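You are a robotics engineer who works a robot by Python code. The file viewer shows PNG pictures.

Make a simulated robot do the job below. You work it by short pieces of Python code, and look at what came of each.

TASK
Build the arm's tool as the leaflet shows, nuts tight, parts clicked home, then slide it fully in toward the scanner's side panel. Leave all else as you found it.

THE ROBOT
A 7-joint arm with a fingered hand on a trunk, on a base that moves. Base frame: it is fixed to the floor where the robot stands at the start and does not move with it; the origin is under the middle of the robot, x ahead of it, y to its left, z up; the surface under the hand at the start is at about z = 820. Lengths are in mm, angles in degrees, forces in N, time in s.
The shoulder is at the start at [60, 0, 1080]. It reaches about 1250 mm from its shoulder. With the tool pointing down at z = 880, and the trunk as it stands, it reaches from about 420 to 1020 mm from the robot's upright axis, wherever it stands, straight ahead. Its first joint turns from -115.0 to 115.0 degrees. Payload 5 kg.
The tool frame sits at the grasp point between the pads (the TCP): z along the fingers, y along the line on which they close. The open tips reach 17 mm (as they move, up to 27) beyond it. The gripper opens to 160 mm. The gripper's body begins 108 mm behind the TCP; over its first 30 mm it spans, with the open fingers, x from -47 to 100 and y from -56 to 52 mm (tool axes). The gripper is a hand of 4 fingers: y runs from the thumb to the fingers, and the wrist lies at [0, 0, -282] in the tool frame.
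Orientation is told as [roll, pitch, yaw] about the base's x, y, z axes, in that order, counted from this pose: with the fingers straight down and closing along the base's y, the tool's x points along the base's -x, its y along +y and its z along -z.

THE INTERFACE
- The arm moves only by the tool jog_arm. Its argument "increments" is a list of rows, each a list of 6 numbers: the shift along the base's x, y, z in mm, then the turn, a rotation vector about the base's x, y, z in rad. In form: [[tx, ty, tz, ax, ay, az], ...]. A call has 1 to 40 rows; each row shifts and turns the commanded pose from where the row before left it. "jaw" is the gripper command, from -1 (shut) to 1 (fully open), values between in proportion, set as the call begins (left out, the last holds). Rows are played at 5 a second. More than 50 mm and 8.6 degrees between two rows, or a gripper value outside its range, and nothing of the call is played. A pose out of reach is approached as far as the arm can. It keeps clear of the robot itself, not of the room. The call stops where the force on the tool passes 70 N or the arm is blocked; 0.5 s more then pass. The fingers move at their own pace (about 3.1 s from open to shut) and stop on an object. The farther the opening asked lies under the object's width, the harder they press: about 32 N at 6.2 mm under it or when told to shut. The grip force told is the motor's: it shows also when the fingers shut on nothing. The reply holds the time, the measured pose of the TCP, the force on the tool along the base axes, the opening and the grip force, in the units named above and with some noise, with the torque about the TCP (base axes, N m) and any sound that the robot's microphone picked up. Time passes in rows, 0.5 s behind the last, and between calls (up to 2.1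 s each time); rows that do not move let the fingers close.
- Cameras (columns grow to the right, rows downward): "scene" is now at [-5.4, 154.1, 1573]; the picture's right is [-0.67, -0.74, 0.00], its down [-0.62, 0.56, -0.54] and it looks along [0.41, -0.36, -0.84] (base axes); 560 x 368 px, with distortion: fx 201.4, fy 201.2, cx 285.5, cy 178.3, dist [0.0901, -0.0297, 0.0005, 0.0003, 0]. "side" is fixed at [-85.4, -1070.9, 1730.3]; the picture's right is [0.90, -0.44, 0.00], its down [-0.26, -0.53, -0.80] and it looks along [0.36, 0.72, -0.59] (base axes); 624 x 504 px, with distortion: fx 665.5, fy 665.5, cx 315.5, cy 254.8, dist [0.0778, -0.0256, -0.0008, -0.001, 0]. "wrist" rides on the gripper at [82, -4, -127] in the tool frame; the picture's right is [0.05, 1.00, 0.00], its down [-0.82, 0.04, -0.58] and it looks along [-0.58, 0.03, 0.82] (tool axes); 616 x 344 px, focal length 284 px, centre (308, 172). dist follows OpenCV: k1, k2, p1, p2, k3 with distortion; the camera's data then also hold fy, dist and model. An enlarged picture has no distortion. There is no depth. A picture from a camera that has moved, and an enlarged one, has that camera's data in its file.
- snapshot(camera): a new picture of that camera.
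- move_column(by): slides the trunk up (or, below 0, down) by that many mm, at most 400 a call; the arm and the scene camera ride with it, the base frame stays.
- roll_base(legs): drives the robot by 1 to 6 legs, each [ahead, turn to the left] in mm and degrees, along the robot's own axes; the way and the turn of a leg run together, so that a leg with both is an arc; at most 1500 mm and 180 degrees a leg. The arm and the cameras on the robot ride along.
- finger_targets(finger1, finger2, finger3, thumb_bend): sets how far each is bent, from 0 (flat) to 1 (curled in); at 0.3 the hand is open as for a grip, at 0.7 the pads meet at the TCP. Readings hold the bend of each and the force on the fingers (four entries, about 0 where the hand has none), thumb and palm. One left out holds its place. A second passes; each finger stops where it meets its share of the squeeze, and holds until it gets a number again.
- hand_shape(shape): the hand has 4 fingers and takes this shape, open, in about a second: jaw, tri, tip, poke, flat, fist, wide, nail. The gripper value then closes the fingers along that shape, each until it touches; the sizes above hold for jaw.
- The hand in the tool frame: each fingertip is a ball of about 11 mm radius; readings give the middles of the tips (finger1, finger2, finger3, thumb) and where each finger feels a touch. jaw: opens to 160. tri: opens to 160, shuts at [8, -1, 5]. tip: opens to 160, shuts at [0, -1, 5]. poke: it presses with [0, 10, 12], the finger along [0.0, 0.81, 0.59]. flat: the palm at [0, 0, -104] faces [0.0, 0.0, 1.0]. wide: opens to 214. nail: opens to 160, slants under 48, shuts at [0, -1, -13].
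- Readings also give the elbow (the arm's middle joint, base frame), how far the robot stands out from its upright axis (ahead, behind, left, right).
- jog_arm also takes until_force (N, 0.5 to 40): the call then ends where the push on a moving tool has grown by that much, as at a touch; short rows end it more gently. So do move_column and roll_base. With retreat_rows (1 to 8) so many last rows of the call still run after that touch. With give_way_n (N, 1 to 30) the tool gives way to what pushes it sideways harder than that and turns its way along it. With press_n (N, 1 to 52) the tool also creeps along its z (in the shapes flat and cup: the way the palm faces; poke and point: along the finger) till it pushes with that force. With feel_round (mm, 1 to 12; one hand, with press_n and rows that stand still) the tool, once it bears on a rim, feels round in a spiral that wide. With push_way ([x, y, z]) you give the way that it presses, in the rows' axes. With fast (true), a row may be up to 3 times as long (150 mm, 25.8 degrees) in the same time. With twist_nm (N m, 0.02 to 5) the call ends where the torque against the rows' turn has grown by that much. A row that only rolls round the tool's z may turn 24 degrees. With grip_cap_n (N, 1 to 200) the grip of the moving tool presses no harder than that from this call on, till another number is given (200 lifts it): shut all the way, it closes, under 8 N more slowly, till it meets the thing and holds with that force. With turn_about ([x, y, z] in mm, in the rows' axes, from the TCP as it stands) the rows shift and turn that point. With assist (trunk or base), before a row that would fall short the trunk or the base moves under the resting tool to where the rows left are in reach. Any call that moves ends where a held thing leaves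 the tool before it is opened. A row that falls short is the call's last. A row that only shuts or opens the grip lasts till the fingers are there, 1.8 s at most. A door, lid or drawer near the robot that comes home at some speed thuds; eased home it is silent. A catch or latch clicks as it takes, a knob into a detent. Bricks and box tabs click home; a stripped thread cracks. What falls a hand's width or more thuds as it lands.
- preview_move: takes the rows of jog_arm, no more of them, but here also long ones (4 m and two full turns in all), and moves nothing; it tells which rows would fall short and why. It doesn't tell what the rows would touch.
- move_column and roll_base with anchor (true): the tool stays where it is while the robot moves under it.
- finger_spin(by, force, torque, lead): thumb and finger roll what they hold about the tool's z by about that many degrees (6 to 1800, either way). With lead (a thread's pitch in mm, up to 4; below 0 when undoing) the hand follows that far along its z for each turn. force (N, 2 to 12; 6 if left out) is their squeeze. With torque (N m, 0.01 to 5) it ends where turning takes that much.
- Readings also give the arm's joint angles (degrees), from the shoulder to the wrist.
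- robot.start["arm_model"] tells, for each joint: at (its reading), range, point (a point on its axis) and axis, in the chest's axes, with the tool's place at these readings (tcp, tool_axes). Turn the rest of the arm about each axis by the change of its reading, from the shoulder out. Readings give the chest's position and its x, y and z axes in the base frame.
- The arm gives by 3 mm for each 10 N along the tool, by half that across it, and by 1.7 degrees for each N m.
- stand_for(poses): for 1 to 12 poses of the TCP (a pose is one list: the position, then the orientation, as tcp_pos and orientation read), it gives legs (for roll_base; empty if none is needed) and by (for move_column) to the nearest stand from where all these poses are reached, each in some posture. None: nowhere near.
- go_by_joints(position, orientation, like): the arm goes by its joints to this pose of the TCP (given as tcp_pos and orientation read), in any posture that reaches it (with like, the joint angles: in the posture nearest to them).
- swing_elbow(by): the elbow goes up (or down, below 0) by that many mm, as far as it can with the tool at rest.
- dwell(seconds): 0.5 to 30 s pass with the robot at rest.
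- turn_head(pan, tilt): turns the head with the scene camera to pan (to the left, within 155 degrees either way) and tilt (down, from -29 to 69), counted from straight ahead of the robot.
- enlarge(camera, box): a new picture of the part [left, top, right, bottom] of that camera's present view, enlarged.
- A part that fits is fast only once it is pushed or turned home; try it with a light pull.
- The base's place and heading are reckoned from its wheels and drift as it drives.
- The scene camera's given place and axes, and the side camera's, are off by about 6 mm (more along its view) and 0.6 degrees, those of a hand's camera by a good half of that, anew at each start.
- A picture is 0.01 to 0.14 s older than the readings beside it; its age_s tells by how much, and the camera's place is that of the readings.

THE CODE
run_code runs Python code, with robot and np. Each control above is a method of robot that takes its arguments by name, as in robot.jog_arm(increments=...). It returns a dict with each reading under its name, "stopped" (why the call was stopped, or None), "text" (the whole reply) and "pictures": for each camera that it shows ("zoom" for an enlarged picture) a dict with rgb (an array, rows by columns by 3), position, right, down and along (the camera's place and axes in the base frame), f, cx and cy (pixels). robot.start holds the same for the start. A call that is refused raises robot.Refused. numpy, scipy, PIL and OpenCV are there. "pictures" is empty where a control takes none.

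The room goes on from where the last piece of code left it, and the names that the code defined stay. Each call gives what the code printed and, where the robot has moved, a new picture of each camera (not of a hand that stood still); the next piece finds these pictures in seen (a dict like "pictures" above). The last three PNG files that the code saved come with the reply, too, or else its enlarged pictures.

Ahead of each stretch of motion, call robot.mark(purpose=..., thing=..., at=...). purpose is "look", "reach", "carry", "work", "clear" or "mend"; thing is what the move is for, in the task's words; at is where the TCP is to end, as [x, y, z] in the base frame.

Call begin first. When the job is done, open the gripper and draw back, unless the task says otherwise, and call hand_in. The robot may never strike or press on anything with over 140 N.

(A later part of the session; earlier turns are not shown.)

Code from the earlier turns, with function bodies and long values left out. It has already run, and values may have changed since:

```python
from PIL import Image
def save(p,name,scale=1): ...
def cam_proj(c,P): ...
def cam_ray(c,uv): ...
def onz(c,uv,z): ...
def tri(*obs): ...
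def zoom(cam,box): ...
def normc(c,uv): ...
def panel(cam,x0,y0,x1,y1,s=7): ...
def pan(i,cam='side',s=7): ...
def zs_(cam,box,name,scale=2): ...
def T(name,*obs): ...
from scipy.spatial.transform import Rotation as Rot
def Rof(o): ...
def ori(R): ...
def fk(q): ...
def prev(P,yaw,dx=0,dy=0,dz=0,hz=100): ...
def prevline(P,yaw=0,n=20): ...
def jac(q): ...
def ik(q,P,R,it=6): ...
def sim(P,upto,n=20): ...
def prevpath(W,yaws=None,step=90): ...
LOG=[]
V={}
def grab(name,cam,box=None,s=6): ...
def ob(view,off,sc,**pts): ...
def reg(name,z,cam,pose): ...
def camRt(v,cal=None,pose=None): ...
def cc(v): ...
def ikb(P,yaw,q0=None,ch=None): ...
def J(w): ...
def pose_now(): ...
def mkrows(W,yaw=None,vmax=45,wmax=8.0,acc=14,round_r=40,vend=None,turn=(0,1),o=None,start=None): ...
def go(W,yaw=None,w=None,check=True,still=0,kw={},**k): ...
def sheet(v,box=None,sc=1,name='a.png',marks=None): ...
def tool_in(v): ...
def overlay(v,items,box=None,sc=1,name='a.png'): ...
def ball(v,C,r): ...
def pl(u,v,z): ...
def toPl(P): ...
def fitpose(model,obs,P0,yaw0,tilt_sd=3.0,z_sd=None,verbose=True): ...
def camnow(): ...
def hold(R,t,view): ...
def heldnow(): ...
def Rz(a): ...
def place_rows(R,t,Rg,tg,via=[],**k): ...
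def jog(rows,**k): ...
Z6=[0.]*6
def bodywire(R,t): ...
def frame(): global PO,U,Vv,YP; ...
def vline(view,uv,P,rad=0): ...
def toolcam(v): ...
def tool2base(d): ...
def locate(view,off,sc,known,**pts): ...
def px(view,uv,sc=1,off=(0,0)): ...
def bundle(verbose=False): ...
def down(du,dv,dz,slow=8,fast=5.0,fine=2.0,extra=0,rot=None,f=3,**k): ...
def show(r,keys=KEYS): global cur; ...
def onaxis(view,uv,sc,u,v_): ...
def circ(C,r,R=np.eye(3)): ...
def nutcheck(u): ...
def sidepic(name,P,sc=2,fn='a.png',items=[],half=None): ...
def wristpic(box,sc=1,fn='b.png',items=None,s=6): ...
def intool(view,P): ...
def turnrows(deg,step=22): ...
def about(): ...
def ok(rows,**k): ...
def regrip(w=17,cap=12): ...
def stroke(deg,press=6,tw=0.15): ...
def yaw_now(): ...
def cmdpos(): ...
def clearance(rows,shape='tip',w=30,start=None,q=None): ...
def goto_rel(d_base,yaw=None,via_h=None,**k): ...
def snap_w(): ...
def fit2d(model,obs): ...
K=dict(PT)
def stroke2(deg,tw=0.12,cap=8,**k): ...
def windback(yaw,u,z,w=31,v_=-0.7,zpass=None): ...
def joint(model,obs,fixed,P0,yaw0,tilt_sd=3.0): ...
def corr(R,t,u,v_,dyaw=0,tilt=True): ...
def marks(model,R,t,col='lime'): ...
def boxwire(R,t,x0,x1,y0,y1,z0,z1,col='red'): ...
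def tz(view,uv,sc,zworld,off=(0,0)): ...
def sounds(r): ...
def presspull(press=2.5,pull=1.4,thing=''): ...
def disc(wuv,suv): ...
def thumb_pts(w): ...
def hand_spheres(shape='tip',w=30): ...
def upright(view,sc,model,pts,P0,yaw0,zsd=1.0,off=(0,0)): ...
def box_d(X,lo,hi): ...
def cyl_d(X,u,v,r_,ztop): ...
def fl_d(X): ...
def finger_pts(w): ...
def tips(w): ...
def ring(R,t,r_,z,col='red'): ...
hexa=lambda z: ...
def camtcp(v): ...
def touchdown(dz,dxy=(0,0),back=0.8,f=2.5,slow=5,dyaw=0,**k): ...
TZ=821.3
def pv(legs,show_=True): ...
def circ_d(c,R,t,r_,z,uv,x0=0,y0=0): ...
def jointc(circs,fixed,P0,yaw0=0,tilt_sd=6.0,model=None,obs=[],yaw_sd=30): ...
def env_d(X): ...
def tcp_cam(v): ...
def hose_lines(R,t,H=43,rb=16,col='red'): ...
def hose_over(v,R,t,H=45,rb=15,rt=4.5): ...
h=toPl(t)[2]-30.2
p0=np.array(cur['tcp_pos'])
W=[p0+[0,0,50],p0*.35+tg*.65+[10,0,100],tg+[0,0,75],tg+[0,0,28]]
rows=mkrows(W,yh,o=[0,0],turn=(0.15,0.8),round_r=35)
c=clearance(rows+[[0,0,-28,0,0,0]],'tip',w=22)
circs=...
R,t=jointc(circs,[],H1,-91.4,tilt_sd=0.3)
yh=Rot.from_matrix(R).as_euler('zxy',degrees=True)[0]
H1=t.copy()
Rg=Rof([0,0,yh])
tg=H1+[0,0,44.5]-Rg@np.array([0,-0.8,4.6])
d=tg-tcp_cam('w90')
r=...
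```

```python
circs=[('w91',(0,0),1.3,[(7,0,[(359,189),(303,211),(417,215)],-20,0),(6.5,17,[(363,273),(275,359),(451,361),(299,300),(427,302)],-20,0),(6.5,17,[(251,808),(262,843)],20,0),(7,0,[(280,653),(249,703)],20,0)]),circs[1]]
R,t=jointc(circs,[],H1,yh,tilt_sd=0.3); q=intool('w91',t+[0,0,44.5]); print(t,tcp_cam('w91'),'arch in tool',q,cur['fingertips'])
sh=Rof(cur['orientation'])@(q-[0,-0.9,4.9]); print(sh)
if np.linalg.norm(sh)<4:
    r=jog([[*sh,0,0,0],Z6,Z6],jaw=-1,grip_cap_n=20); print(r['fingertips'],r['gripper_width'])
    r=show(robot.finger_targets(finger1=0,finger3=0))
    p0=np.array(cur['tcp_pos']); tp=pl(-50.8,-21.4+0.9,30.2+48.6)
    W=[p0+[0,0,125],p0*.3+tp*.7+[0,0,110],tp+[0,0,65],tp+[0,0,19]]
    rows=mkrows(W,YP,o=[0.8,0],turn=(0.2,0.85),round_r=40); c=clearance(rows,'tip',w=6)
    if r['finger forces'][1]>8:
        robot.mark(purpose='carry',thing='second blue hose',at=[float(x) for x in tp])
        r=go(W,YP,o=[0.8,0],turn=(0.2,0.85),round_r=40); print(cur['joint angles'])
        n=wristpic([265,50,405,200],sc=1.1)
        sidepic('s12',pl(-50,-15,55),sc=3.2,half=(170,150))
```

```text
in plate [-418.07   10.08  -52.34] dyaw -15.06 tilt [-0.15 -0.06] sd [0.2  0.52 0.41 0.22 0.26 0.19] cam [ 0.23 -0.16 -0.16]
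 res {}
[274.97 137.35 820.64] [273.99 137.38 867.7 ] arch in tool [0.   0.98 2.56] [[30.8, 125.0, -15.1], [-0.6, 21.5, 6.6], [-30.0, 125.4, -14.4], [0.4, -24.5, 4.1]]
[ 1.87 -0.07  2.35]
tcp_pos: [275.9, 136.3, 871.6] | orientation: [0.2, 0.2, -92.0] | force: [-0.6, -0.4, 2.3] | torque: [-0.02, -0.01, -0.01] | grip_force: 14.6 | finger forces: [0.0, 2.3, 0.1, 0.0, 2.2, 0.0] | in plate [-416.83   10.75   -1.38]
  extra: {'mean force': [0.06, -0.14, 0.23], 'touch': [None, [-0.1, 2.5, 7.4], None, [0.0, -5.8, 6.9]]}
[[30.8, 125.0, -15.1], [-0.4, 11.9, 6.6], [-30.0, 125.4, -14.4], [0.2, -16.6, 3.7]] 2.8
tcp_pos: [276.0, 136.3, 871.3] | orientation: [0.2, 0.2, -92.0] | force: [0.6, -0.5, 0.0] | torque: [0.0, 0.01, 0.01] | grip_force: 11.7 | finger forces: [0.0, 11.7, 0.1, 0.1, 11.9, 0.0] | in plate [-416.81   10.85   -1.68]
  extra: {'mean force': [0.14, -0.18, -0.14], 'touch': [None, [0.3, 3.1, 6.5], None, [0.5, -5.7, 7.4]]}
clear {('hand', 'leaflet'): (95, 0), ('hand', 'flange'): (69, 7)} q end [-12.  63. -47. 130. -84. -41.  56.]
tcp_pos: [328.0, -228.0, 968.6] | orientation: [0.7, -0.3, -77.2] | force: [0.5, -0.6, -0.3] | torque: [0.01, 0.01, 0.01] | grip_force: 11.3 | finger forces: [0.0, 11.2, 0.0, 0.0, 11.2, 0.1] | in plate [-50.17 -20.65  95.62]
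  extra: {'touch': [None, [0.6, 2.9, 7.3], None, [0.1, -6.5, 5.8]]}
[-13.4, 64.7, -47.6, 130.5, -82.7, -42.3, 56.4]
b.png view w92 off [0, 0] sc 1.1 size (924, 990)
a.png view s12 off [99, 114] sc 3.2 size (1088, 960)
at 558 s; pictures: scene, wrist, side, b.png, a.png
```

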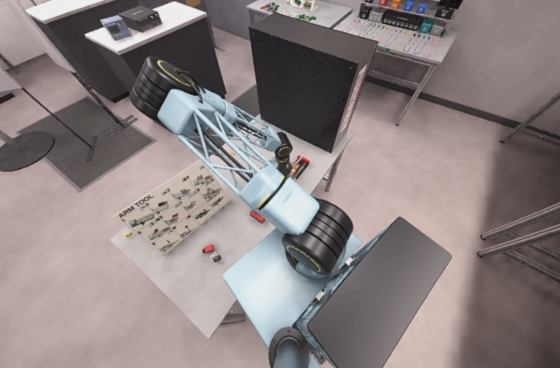

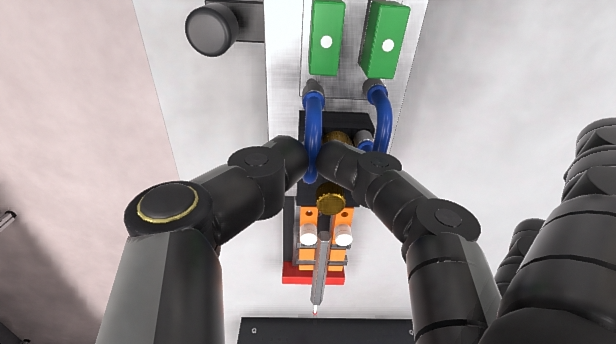

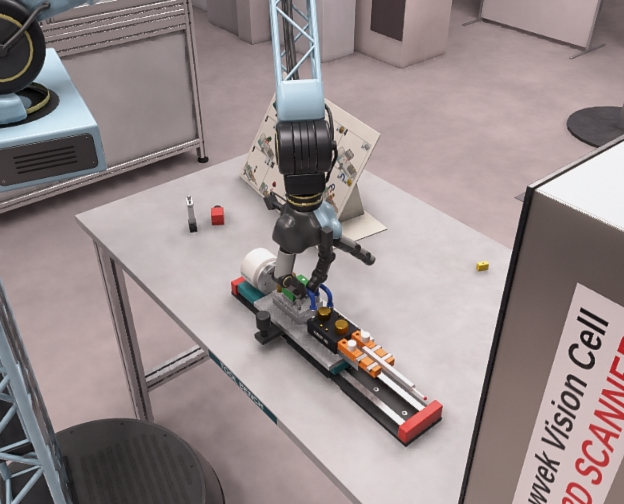

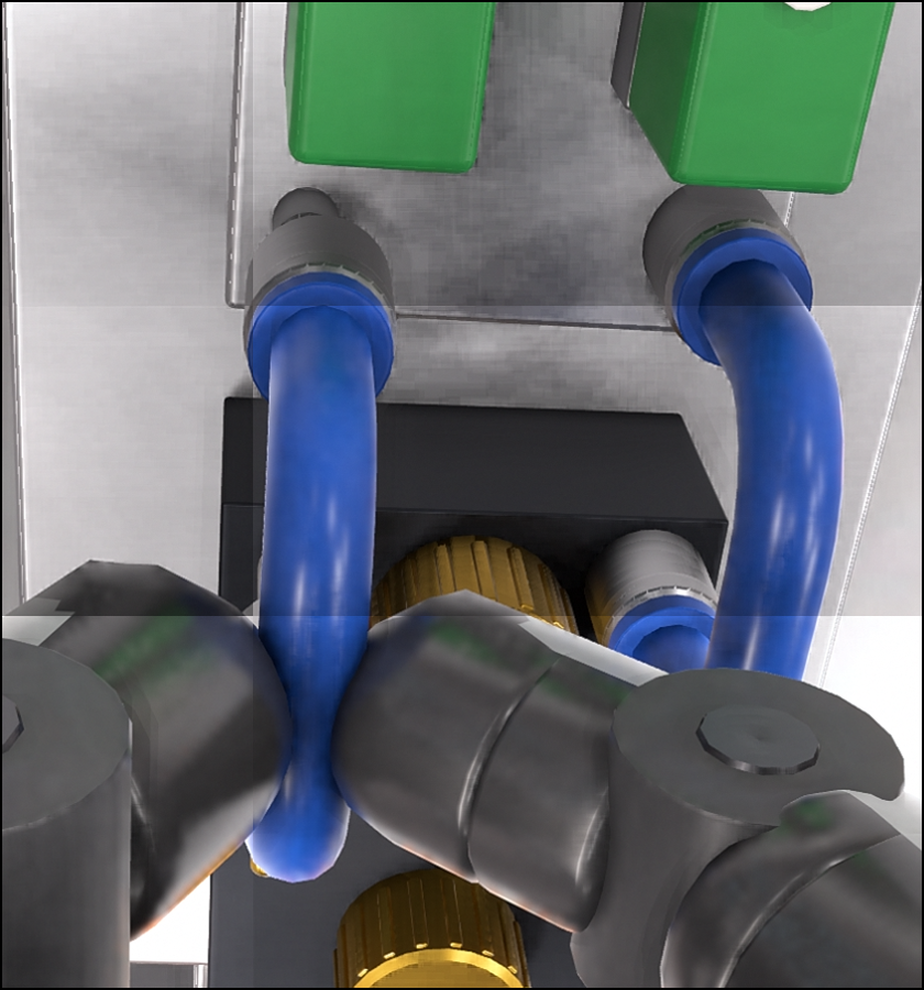

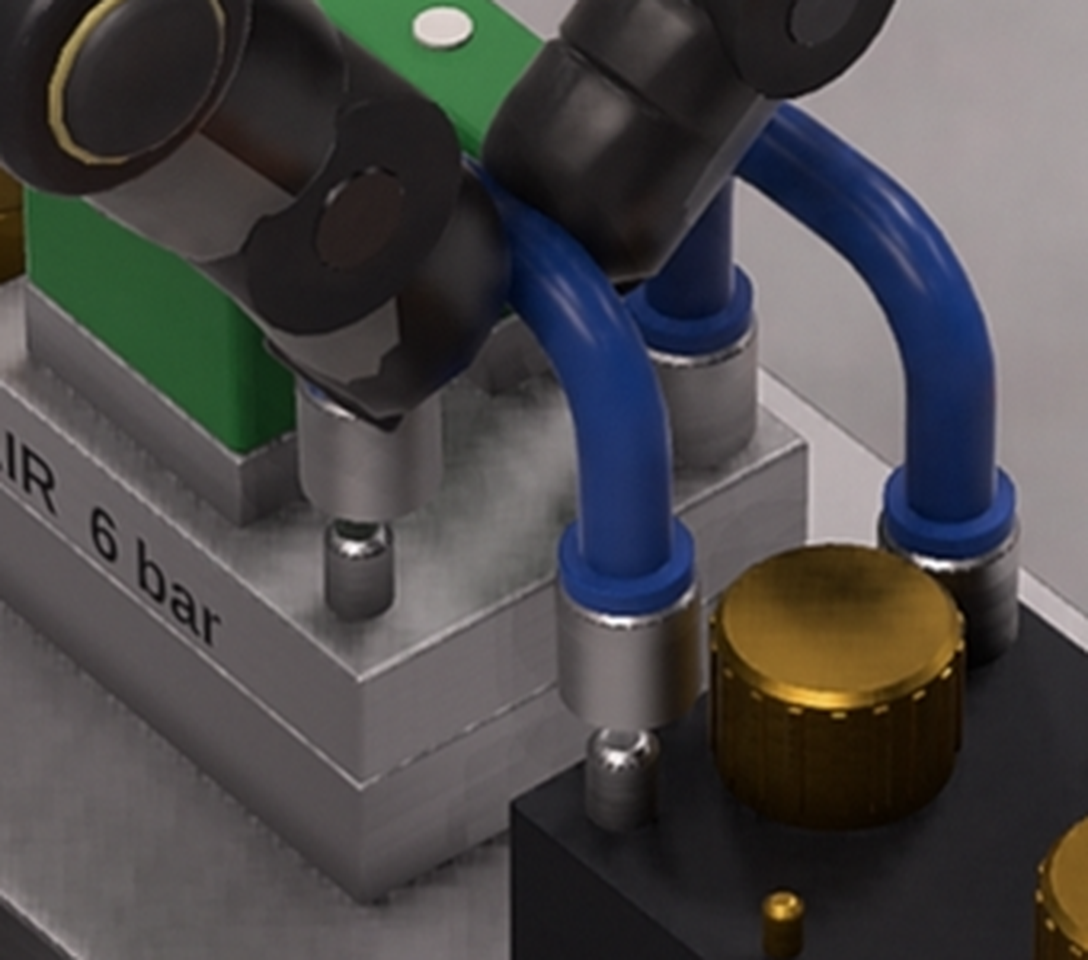

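```python
import inspect
circs=[('w92',(0,0),1.1,[(7,0,[(318,212),(268,234),(370,236)],-20,0),(6.5,17,[(321,285),(248,352),(394,354)],-20,0)]),
('s12',(99,114),3.2,[(7,0,[(301,478),(441,478),(371,520)],-20,0),(7,0,[(558,688),(700,688),(628,731)],20,0),(6.5,17,[(559,553),(695,553),(627,592)],20,0)])]
fixed=[('w92',(0,0),1.1,{'q_bRN':(225,397),'q_cRN':(222,504)}),('s12',(99,114),3.2,{'m_mnN':(359,528),'q_pN':(623,737)})]
R,t=jointc(circs,fixed,pl(-50,-21,47),YP,tilt_sd=3)
print(corr(R,t,-50.8,-21.4))
print(toPl(K['m_mnN']),toPl(K['q_pN']))
overlay('w92',hose_over('w92',R,t,44.5,15,4.25),sc=1.1,name='b.png')
overlay('s12',hose_over('s12',R,t,44.5,15,4.25),box=[99,114,99+300,114+260],sc=3.2,name='a.png')
```

```text
in plate [-49.98 -20.96  46.3 ] dyaw -0.44 tilt [-0.03 -0.78] sd [0.15 0.2  0.21 0.38 0.56 0.3 ] cam [ 0.24  0.21 -0.07]
 res {}
(np.float64(-0.8183020726897894), np.float64(-0.44036732312935456), array([0.  , 0.01, 0.01]), [-0.2616524681711212, -0.24952622536443414, -49.31579340434814])
[-70.93 -21.44  39.1 ] [-30.66 -21.41  38.98]
b.png view w92 off [0, 0] sc 1.1 size (924, 990)
a.png view s12 off [99, 114] sc 3.2 size (960, 832)
at 558 s; pictures: b.png, a.png
```

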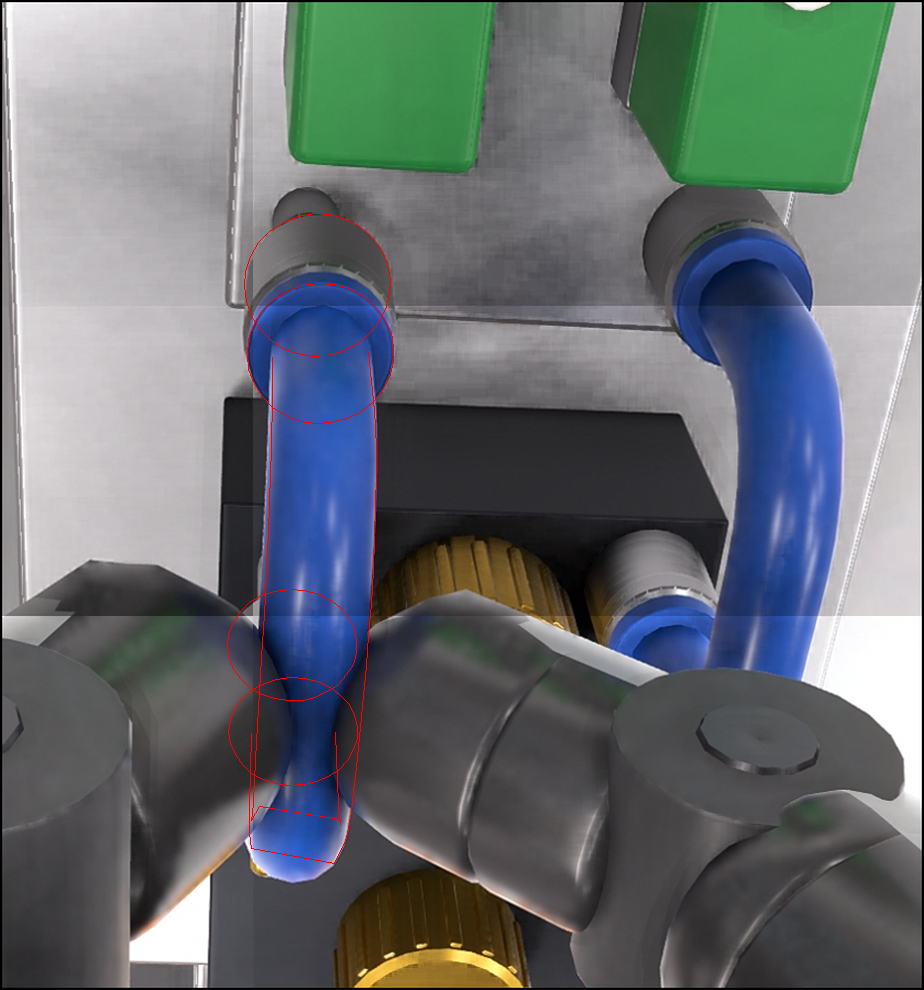

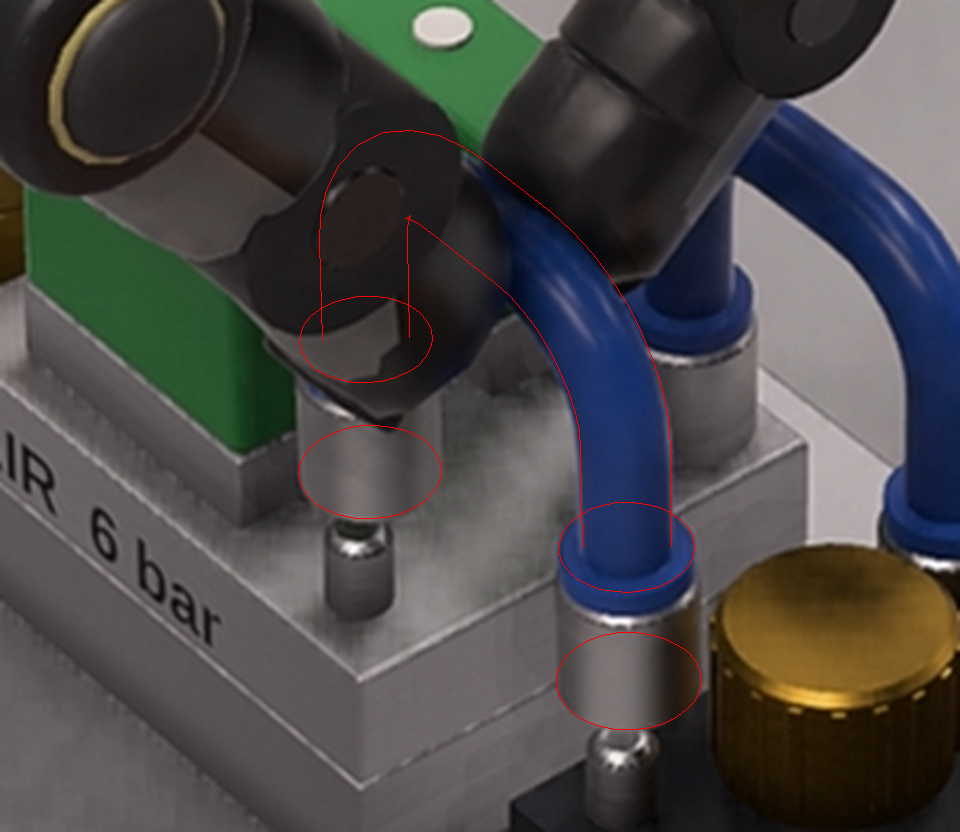

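```python
for r in LOG[-22:]:
    print(r.get('clock'),r.get('shape'),toPl(r['tcp_pos']),r.get('force'),r.get('gripper_width'),r.get('grip_force'),r.get('bend'),r.get('fingertips')[0] if r.get('fingertips') else None,(r.get('stopped') or '')[:30],sounds(r) if 'text' in r else '')
```

```text
516.7 tip [ 56.27 -13.57  43.72] [-1.1, -0.4, -0.4] 15.0 11.9 [0.21, 0.69, 0.21, 0.66] [30.0, 102.8, 0.1]  []
517.6 fingers [ 56.27 -13.57  43.72] [0.7, 0.0, -0.4] 125.2 9.5 [0.09, 0.69, 0.09, 0.66] [29.8, 116.4, -8.7]  []
519.2 fingers [ 68.92 -16.6   56.22] [0.2, 0.7, 0.9] 127.5 9.2 [0.07, 0.69, 0.07, 0.66] [30.0, 118.8, -11.1]  []
522.5 fingers [ 71.   -13.8   45.62] [-0.6, 2.0, 2.9] 127.2 9.8 [0.07, 0.69, 0.07, 0.66] [30.0, 118.8, -11.1] stopped in row 13: the force o []
524.1 tip [ 71.43 -14.61  43.02] [-1.5, 0.2, 16.2] 14.2 18.2 [0.24, 0.69, 0.24, 0.66] [29.9, 98.4, 4.0]  ['heard: snap']
525.4 tip [ 71.07 -14.84  45.12] [-1.9, -2.1, 1.1] 13.6 18.4 [0.24, 0.69, 0.24, 0.66] [29.9, 98.4, 4.0]  []
526.5 tip [ 71.32 -13.77  43.72] [-0.8, -0.8, -4.0] 13.1 18.1 [0.24, 0.69, 0.24, 0.66] [29.9, 98.4, 4.0]  []
528.0 tip [ 71.08 -13.92  46.72] [-1.4, -0.3, -0.2] 21.6 0.1 [0.23, 0.66, 0.23, 0.64] [29.7, 99.7, 2.9]  []
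531.5 tip [-199.73  206.33   25.22] [0.5, 0.2, -1.1] 22.4 0.1 [0.01, 0.65, 0.01, 0.64] [30.0, 123.9, -13.5]  []
533.1 tip [-202.54  207.49   -2.18] [1.1, 0.6, 0.1] 22.4 0.1 [0.01, 0.65, 0.01, 0.64] [30.0, 123.9, -13.5]  []
534.8 tip [-201.26  207.71   -2.98] [0.2, 0.0, -0.3] 4.3 20.2 [0.15, 0.7, 0.15, 0.68] [30.1, 109.0, -1.1]  []
535.7 fingers [-201.26  207.71   -2.98] [0.0, 0.0, 0.0] 128.8 17.6 [0.02, 0.7, 0.02, 0.68] [30.3, 123.7, -14.2]  []
539.9 fingers [-49.31  22.06  99.42] [0.0, 0.2, 0.7] 130.7 17.6 [0.0, 0.7, 0.0, 0.68] [29.9, 126.2, -16.6]  []
541.2 fingers [-51.58  22.89  89.92] [-0.5, -0.1, 0.3] 130.7 17.9 [0.0, 0.7, 0.0, 0.68] [29.9, 126.2, -16.6]  []
544.8 fingers [-49.61  20.79  78.22] [0.8, 0.3, 3.6] 130.2 20.4 [0.0, 0.7, 0.0, 0.68] [29.9, 126.2, -16.6] stopped in row 14: the force o ['heard: snap']
545.8 fingers [-50.2   20.01  78.02] [1.5, 0.9, -1.5] 130.2 18.8 [0.0, 0.7, 0.0, 0.68] [29.9, 126.2, -16.6]  []
547.2 tip [-49.74  20.21  79.82] [0.0, 0.7, -0.3] 23.3 0.1 [0.01, 0.64, 0.01, 0.64] [30.8, 125.0, -15.1]  []
550.5 tip [-417.62   13.09   26.12] [0.5, 0.0, 0.2] 23.2 0.0 [0.01, 0.64, 0.01, 0.64] [30.8, 125.0, -15.1]  []
552.1 tip [-418.33    9.15   -4.98] [-0.2, -0.5, -0.1] 23.2 0.1 [0.01, 0.64, 0.01, 0.64] [30.8, 125.0, -15.1]  []
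553.2 tip [-416.83   10.75   -1.38] [-0.6, -0.4, 2.3] 2.8 14.6 [0.01, 0.69, 0.01, 0.68] [30.8, 125.0, -15.1]  []
554.1 fingers [-416.81   10.85   -1.68] [0.6, -0.5, 0.0] 130.9 11.7 [0.0, 0.7, 0.0, 0.68] [29.7, 125.6, -15.6]  []
557.6 fingers [-50.17 -20.65  95.62] [0.5, -0.6, -0.3] 130.9 11.3 [0.0, 0.7, 0.0, 0.68] [29.7, 125.6, -15.6]  []
at 558 s; pictures: none, as the robot has not moved
```

```python
du,dv,rv,ab=corr(R,t,-50.8,-21.4)
robot.mark(purpose='carry',thing='second blue hose',at=[float(x) for x in pl(-51,-21.1,90.3)])
c=du*U+dv*Vv
r=jog([[c[0]/2,c[1]/2,-2.6,*(rv/2)]]*2+[Z6]*2,jaw=-1,grip_cap_n=20,turn_about=ab)
print(r['fingertips'])
print(V['w92'].keys(), V['w92'].get('box'))
```

```text
tcp_pos: [328.6, -225.4, 963.6] | orientation: [0.2, 0.2, -76.7] | force: [1.2, 0.0, 0.2] | torque: [0.0, 0.03, 0.01] | grip_force: 19.9 | finger forces: [0.0, 16.0, 0.0, 0.0, 15.9, 0.0] | in plate [-52.56 -19.48  90.62]
  extra: {'mean force': [-0.02, 0.16, -0.5], 'touch': [None, [0.1, 3.0, 7.8], None, [-1.2, -6.0, 7.4]]}
[[30.2, 101.4, 2.4], [0.0, 10.0, 5.4], [-30.4, 101.0, 2.2], [-0.3, -14.5, 4.1]]
dict_keys(['name', 'cam', 'rgb', 'f', 'cx', 'cy', 'position', 'right', 'down', 'along', 'tcp', 'ori', 'chest', 'pose']) None
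at 559 s; pictures: scene, wrist, side
```

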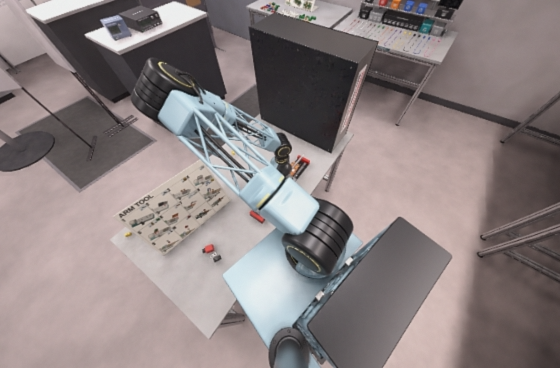

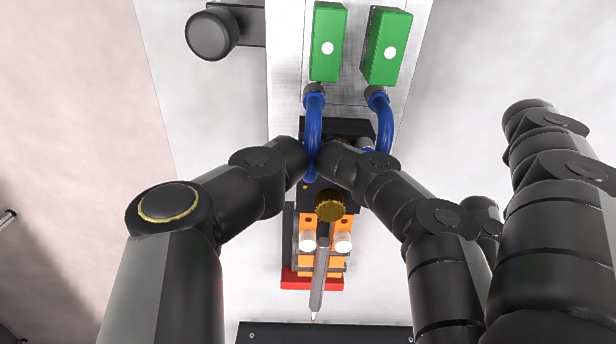

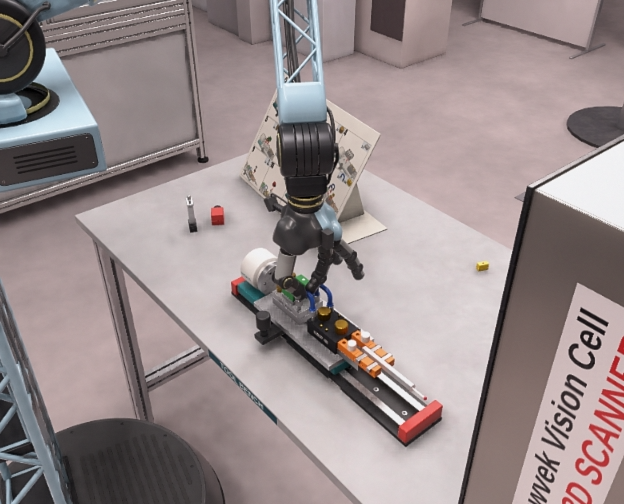

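```python
v0=V['w92']; print(v0['f'],v0['cx'],v0['cy'],v0['rgb'].shape)
s=6; box=[308-v0['cx']/s,172-v0['cy']/s]; print(box)
n=wristpic([270,60,410,210],sc=1.1)
b=sidepic('s13',pl(-50.8,-21.4,50),sc=3.2,half=(150,130))
```

```text
1705.8000000000002 258.00000000000006 732.0000000000002 (900, 840, 3)
[np.float64(265.0), np.float64(49.99999999999996)]
b.png view w93 off [0, 0] sc 1.1 size (924, 990)
a.png view s13 off [119, 136] sc 3.2 size (960, 832)
at 559 s; pictures: b.png, a.png
```

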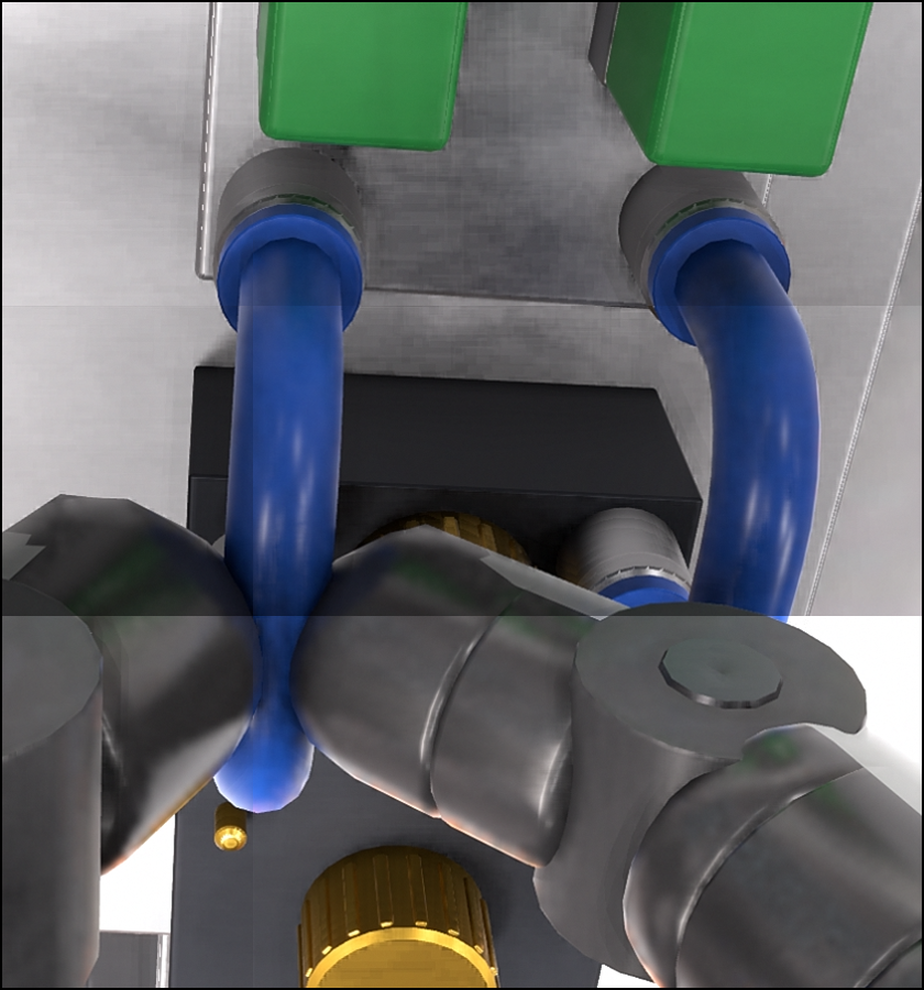

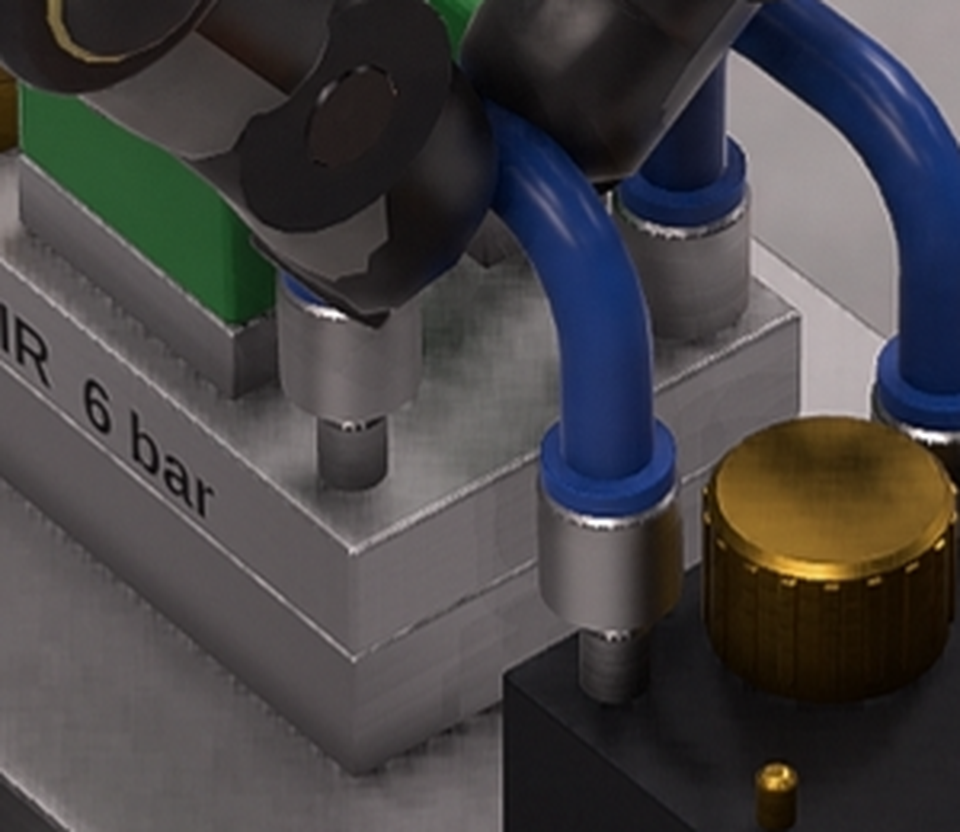

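```python
print([ (k,toPl(K[k]).round(1).tolist()) for k in K if k.startswith('q_') or k.startswith('m_')])
circs=[('w93',(0,0),1.1,[(7,0,[(290,147),(240,168),(343,170)],-20,0),(6.5,17,[(291,216),(218,283),(362,285)],-20,0)]),
('s13',(119,136),3.2,[(7,0,[(282,376),(422,376),(352,418)],-20,0),(7,0,[(540,586),(682,586),(611,629)],20,0),(6.5,17,[(541,453),(676,453),(608,491)],20,0)])]
fixed=[('w93',(0,0),1.1,{'q_bRN':(195,366),'q_cRN':(190,477),'q_yN1':(230,838)})]
R,t=jointc(circs,fixed,pl(-51,-21,41),YP,tilt_sd=3)
print(corr(R,t,-50.8,-21.4))
overlay('w93',hose_over('w93',R,t,44.5,15,4.25),sc=1.1,name='b.png')
overlay('s13',hose_over('s13',R,t,44.5,15,4.25)+[ring(np.eye(3),K['m_mnN'],3.5,-9),ring(np.eye(3),K['q_pN'],3.5,-9)],box=[119,136,119+300,136+260],sc=3.2,name='a.png')
```

```text
[('q_pF', [-30.8, 20.5, 39.1]), ('q_yF1', [-6.0, 21.7, 35.8]), ('q_yF2', [8.1, 21.8, 35.6]), ('q_yN2', [8.3, -22.1, 35.6]), ('q_dN', [50.3, -16.4, 25.8]), ('q_dF', [50.2, 16.7, 25.6]), ('q_sN', [70.3, -16.1, 36.8]), ('q_sF', [70.2, 16.8, 36.6]), ('q_cFN', [41.3, -28.7, 29.6]), ('q_cFF', [40.8, 28.9, 29.7]), ('q_pN', [-30.7, -21.4, 39.0]), ('q_yN1', [-5.6, -22.2, 35.5]), ('q_cRN', [-38.4, -29.3, 29.7]), ('q_bRN', [-38.3, -29.2, -0.0]), ('m_msN', [-137.9, -16.5, 38.0]), ('m_msF', [-138.0, 15.5, 38.0]), ('m_mvN1', [-114.9, -16.5, 37.3]), ('m_mvF1', [-115.0, 15.5, 37.3]), ('m_mvN2', [-92.9, -16.5, 37.3]), ('m_mvF2', [-93.0, 15.5, 37.3]), ('m_mnN', [-70.9, -21.4, 39.1]), ('m_mnF', [-71.0, 20.6, 39.1])]
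in plate [-52.37 -20.52  41.11] dyaw 0.02 tilt [ 0.11 -1.25] sd [0.15 0.21 0.22 0.38 0.57 0.31] cam [ 0.5  -0.37 -0.32]
 res {'w93:q_yN1': [4.1, -77.3]}
(np.float64(1.5741240932372733), np.float64(-0.8822154560246389), array([-0.  ,  0.02, -0.  ]), [-0.970709802830072, -0.41908609450075573, -49.51144539865015])
b.png view w93 off [0, 0] sc 1.1 size (924, 990)
a.png view s13 off [119, 136] sc 3.2 size (960, 832)
at 559 s; pictures: b.png, a.png
```

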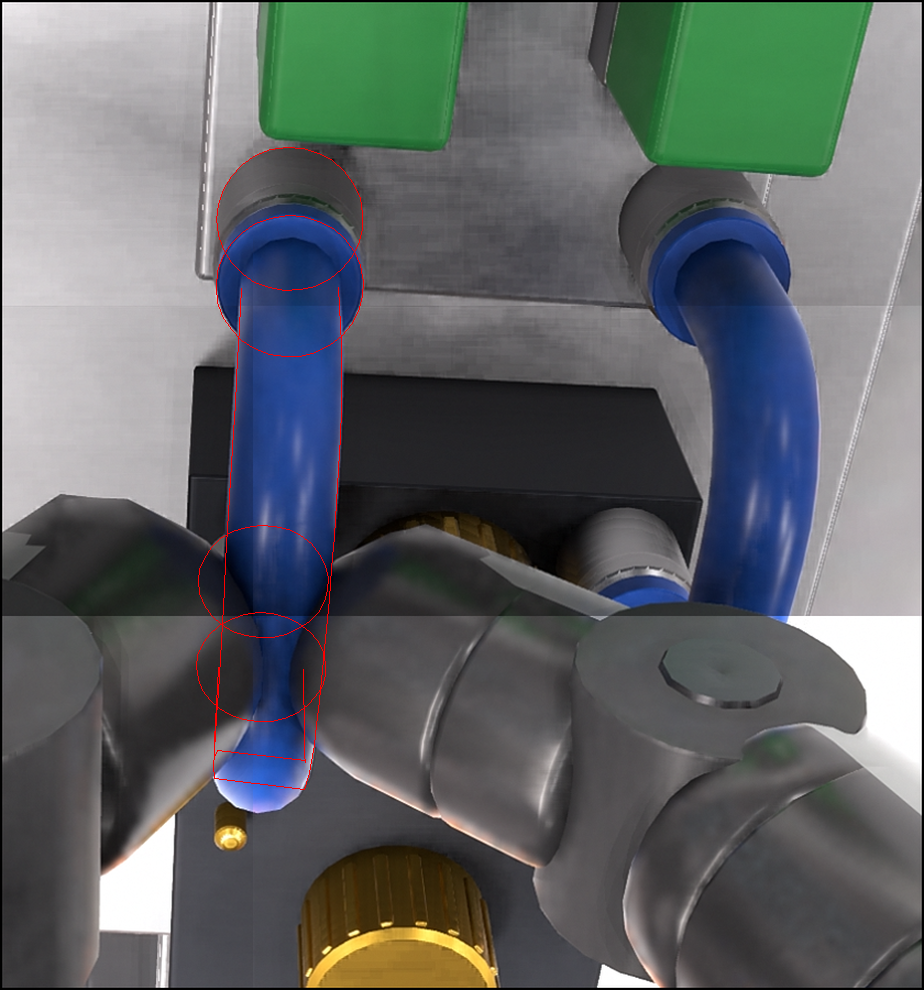

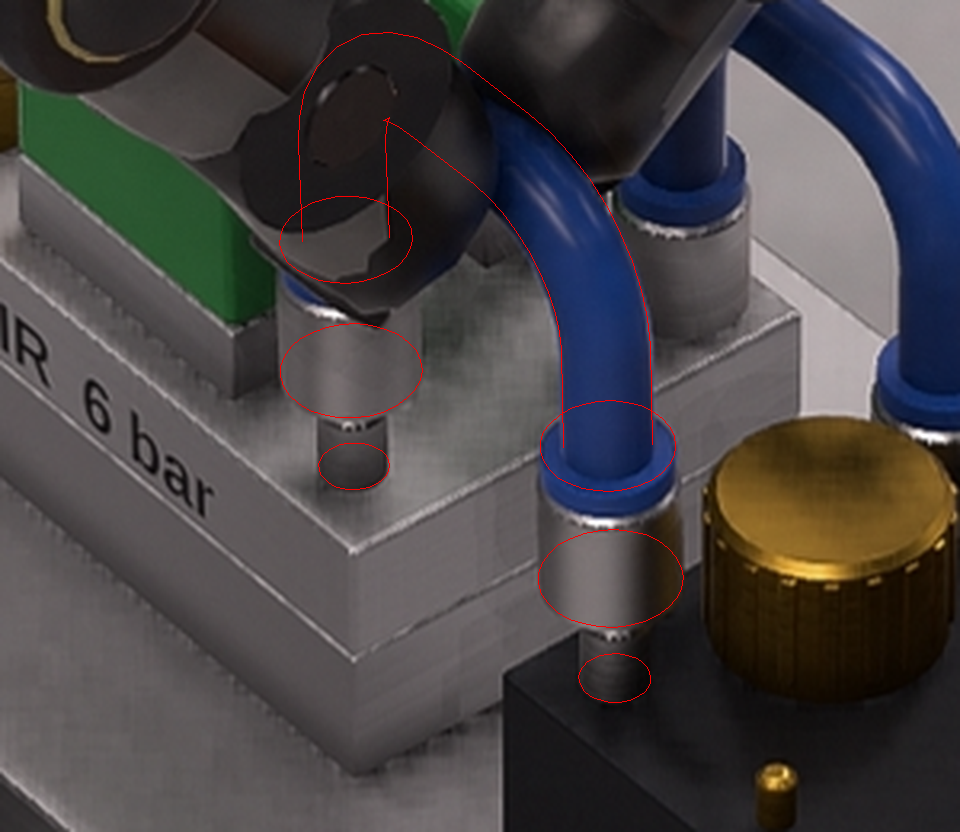

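```python
fixed=[('w93',(0,0),1.1,{'q_bRN':(195,366),'q_cRN':(190,477),'q_yN2':(230,838)})]
R,t=jointc(circs,fixed,pl(-51,-21,41),YP,tilt_sd=3)
du,dv,rv,ab=corr(R,t,-50.8,-21.4); print(du,dv)
robot.mark(purpose='work',thing='second blue hose',at=[float(x) for x in pl(-51,-20.4,78.5)])
c=du*U+dv*Vv
rows=[[c[0],c[1],-0.3,0,0,0],[0,0,-0.5,0,0,0]]+[[0,0,-1.2,0,0,0]]*13
r=jog(rows,until_force=13); print(sounds(r))
```

```text
in plate [-52.19 -20.66  41.32] dyaw -0.02 tilt [ 0.13 -1.22] sd [0.14 0.2  0.21 0.38 0.56 0.3 ] cam [ 0.31 -0.24  0.72]
 res {}
1.390847797052409 -0.739765210957934
tcp_pos: [327.4, -228.5, 953.9] | orientation: [0.2, 0.2, -76.7] | force: [0.3, 0.3, 2.9] | torque: [0.0, -0.06, 0.0] | grip_force: 20.4 | finger forces: [0.0, 19.5, 0.1, 0.0, 18.6, 0.1] | in plate [-49.81 -21.35  80.92]
STOPPED: stopped in row 15: the force on the tool changed by as much as was asked; the commanded po
  extra: {'touch': [None, [-0.2, 3.3, 7.4], None, [0.6, -5.0, 6.2]], 'heard': 'snap'}
['heard: snap']
at 563 s; pictures: scene, wrist, side
```

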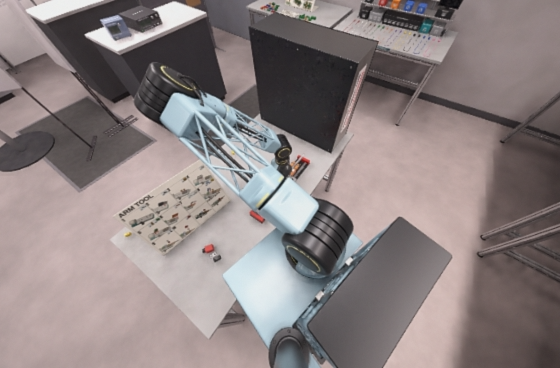

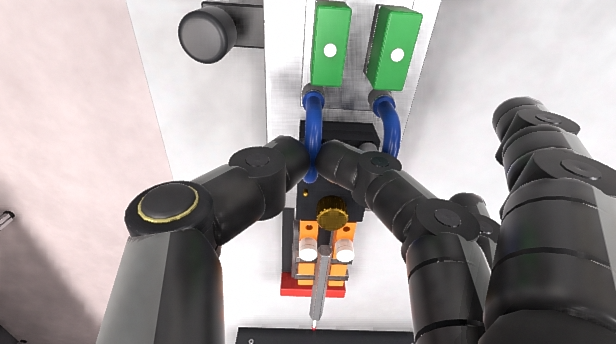

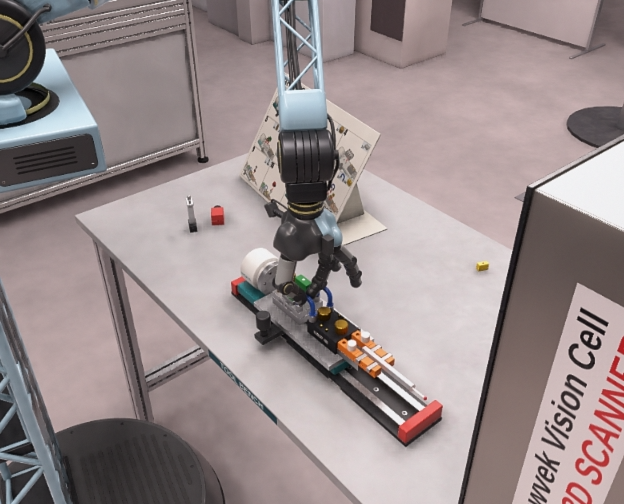

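```python
robot.mark(purpose='work',thing='second blue hose (light pull)',at=[float(x) for x in pl(-49.8,-21.3,83)])
r=jog([[0,0,1.5,0,0,0]]*2+[Z6]*2); print(sounds(r))
b=sidepic('s14',pl(-50.8,-21.4,45),sc=3.2,half=(150,130))
```

```text
tcp_pos: [327.8, -227.0, 954.0] | orientation: [0.2, 0.2, -76.7] | force: [0.1, -0.1, -3.1] | torque: [-0.02, -0.03, 0.0] | grip_force: 20.3 | finger forces: [0.1, 16.5, 0.0, 0.0, 15.4, 0.1] | in plate [-51.19 -20.62  81.02]
  extra: {'mean force': [0.1, 0.51, -2.63], 'touch': [None, [-0.4, 2.6, 6.4], None, [0.2, -4.9, 6.5]]}
[]
a.png view s14 off [120, 136] sc 3.2 size (960, 832)
at 564 s; pictures: scene, wrist, side, a.png
```

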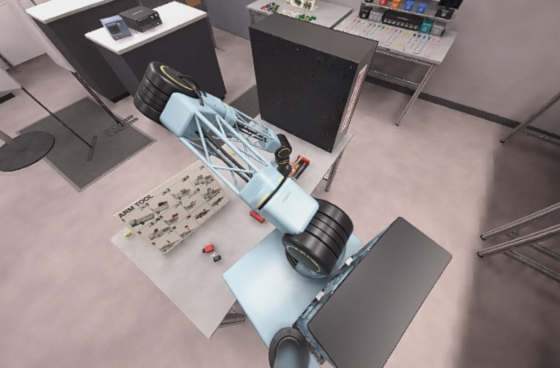

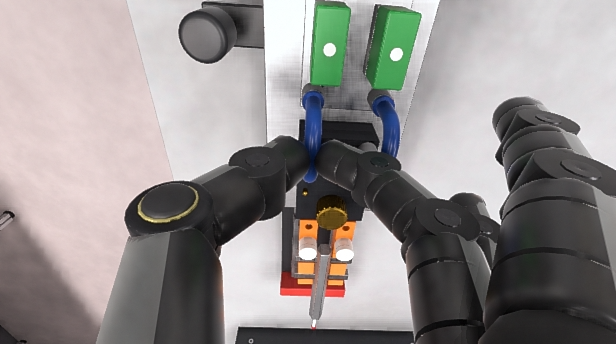

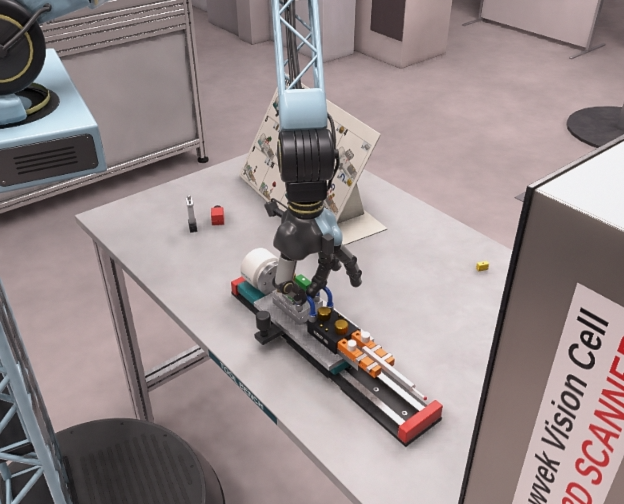

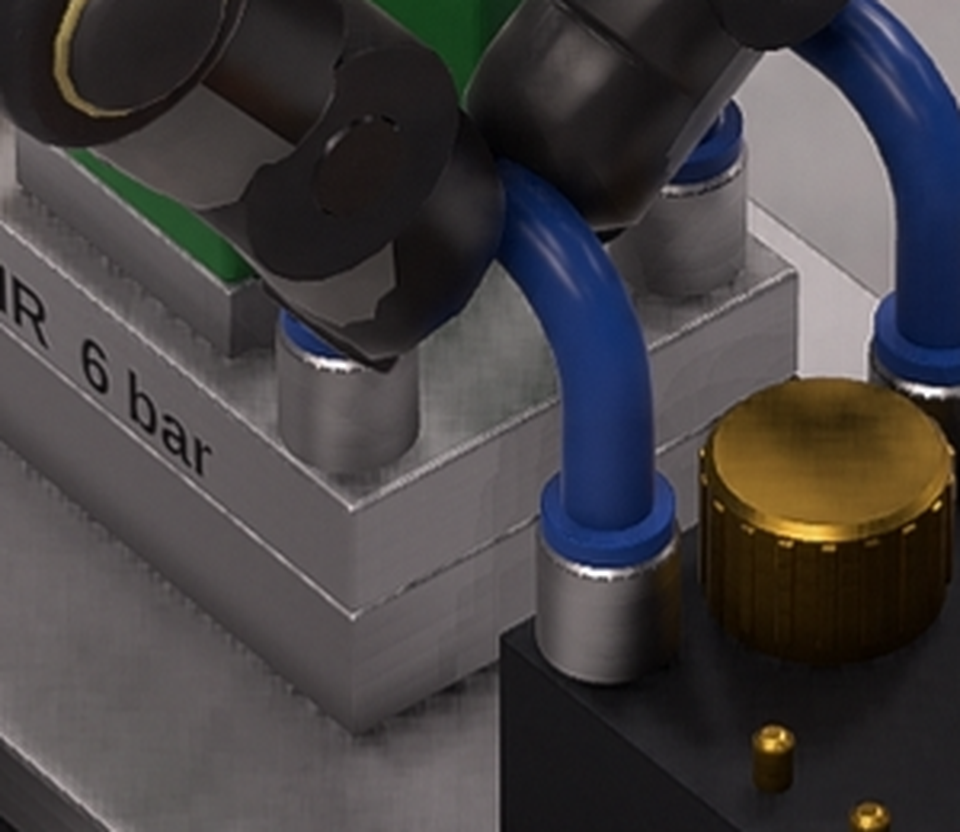

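```python
Y1=np.array([788,-184,TZ+10]);Y2=np.array([677.7,531,TZ+10])
for nm,P in (('Y1',Y1),('Y2',Y2)):
    for k,v in V.items():
        uv=cam_proj(cc(k),P)[0]; d=(P-v['position'])@v['along']
        h,w=v['rgb'].shape[:2]
        if d>0 and 0<uv[0]<w and 0<uv[1]<h: print(nm,k,v['cam'],uv.round(0),'px/mm %.2f'%(v['f']/d))
```

```text
Y1 w1 wrist [1297. 1622.] px/mm 2.99
Y1 s0 side [1867.  571.] px/mm 2.69
Y1 c1 scene [935. 165.] px/mm 1.08
Y1 W1 wrist [545. 114.] px/mm 2.71
Y1 B1 scene [197. 131.] px/mm 0.71
Y1 A2 side [506. 297.] px/mm 1.39
Y1 w2 wrist [1194.   72.] px/mm 8.57
Y1 s1 side [942. 543.] px/mm 2.69
Y1 s10 side [427. 118.] px/mm 2.69
Y1 s11 side [516. 441.] px/mm 2.69
Y1 w60 wrist [261. 140.] px/mm 11.00
Y1 c3 scene [105. 135.] px/mm 0.87
Y2 c1 scene [118. 714.] px/mm 1.48
Y2 B3 scene [126. 116.] px/mm 1.01
Y2 c2 scene [195. 166.] px/mm 1.32
Y2 w40 wrist [301. 164.] px/mm 6.45
at 564 s; pictures: none, as the robot has not moved
```

```python
def crop(k,P,half,size=450):
    uv=cam_proj(cc(k),P)[0]; im=Image.fromarray(V[k]['rgb']).crop([int(uv[0]-half),int(uv[1]-half),int(uv[0]+half),int(uv[1]+half)]); return im.resize((size,size),Image.LANCZOS)
I=Image.new('RGB',(1350,900))
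for i,(k,P,h) in enumerate([('w60',Y1,230),('w2',Y1,180),('s11',Y1,55),('w1',Y1,60),('w40',Y2,150),('c1',Y2,35)]):
    I.paste(crop(k,P,h),((i%3)*450,(i//3)*450))
I.save('a.png')
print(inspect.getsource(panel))
p8=pan(8); print(type(p8))
```

```text
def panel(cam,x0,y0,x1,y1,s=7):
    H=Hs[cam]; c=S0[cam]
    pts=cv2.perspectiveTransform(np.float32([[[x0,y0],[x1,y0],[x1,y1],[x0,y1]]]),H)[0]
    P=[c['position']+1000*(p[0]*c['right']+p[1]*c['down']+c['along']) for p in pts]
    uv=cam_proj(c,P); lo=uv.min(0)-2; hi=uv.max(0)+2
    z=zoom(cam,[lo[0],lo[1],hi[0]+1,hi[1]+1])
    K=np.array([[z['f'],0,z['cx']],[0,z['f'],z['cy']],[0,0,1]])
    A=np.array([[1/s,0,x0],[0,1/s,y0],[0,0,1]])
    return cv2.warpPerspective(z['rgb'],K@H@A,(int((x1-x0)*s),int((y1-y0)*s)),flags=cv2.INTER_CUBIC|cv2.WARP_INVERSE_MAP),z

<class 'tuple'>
at 564 s; pictures: a.png
```

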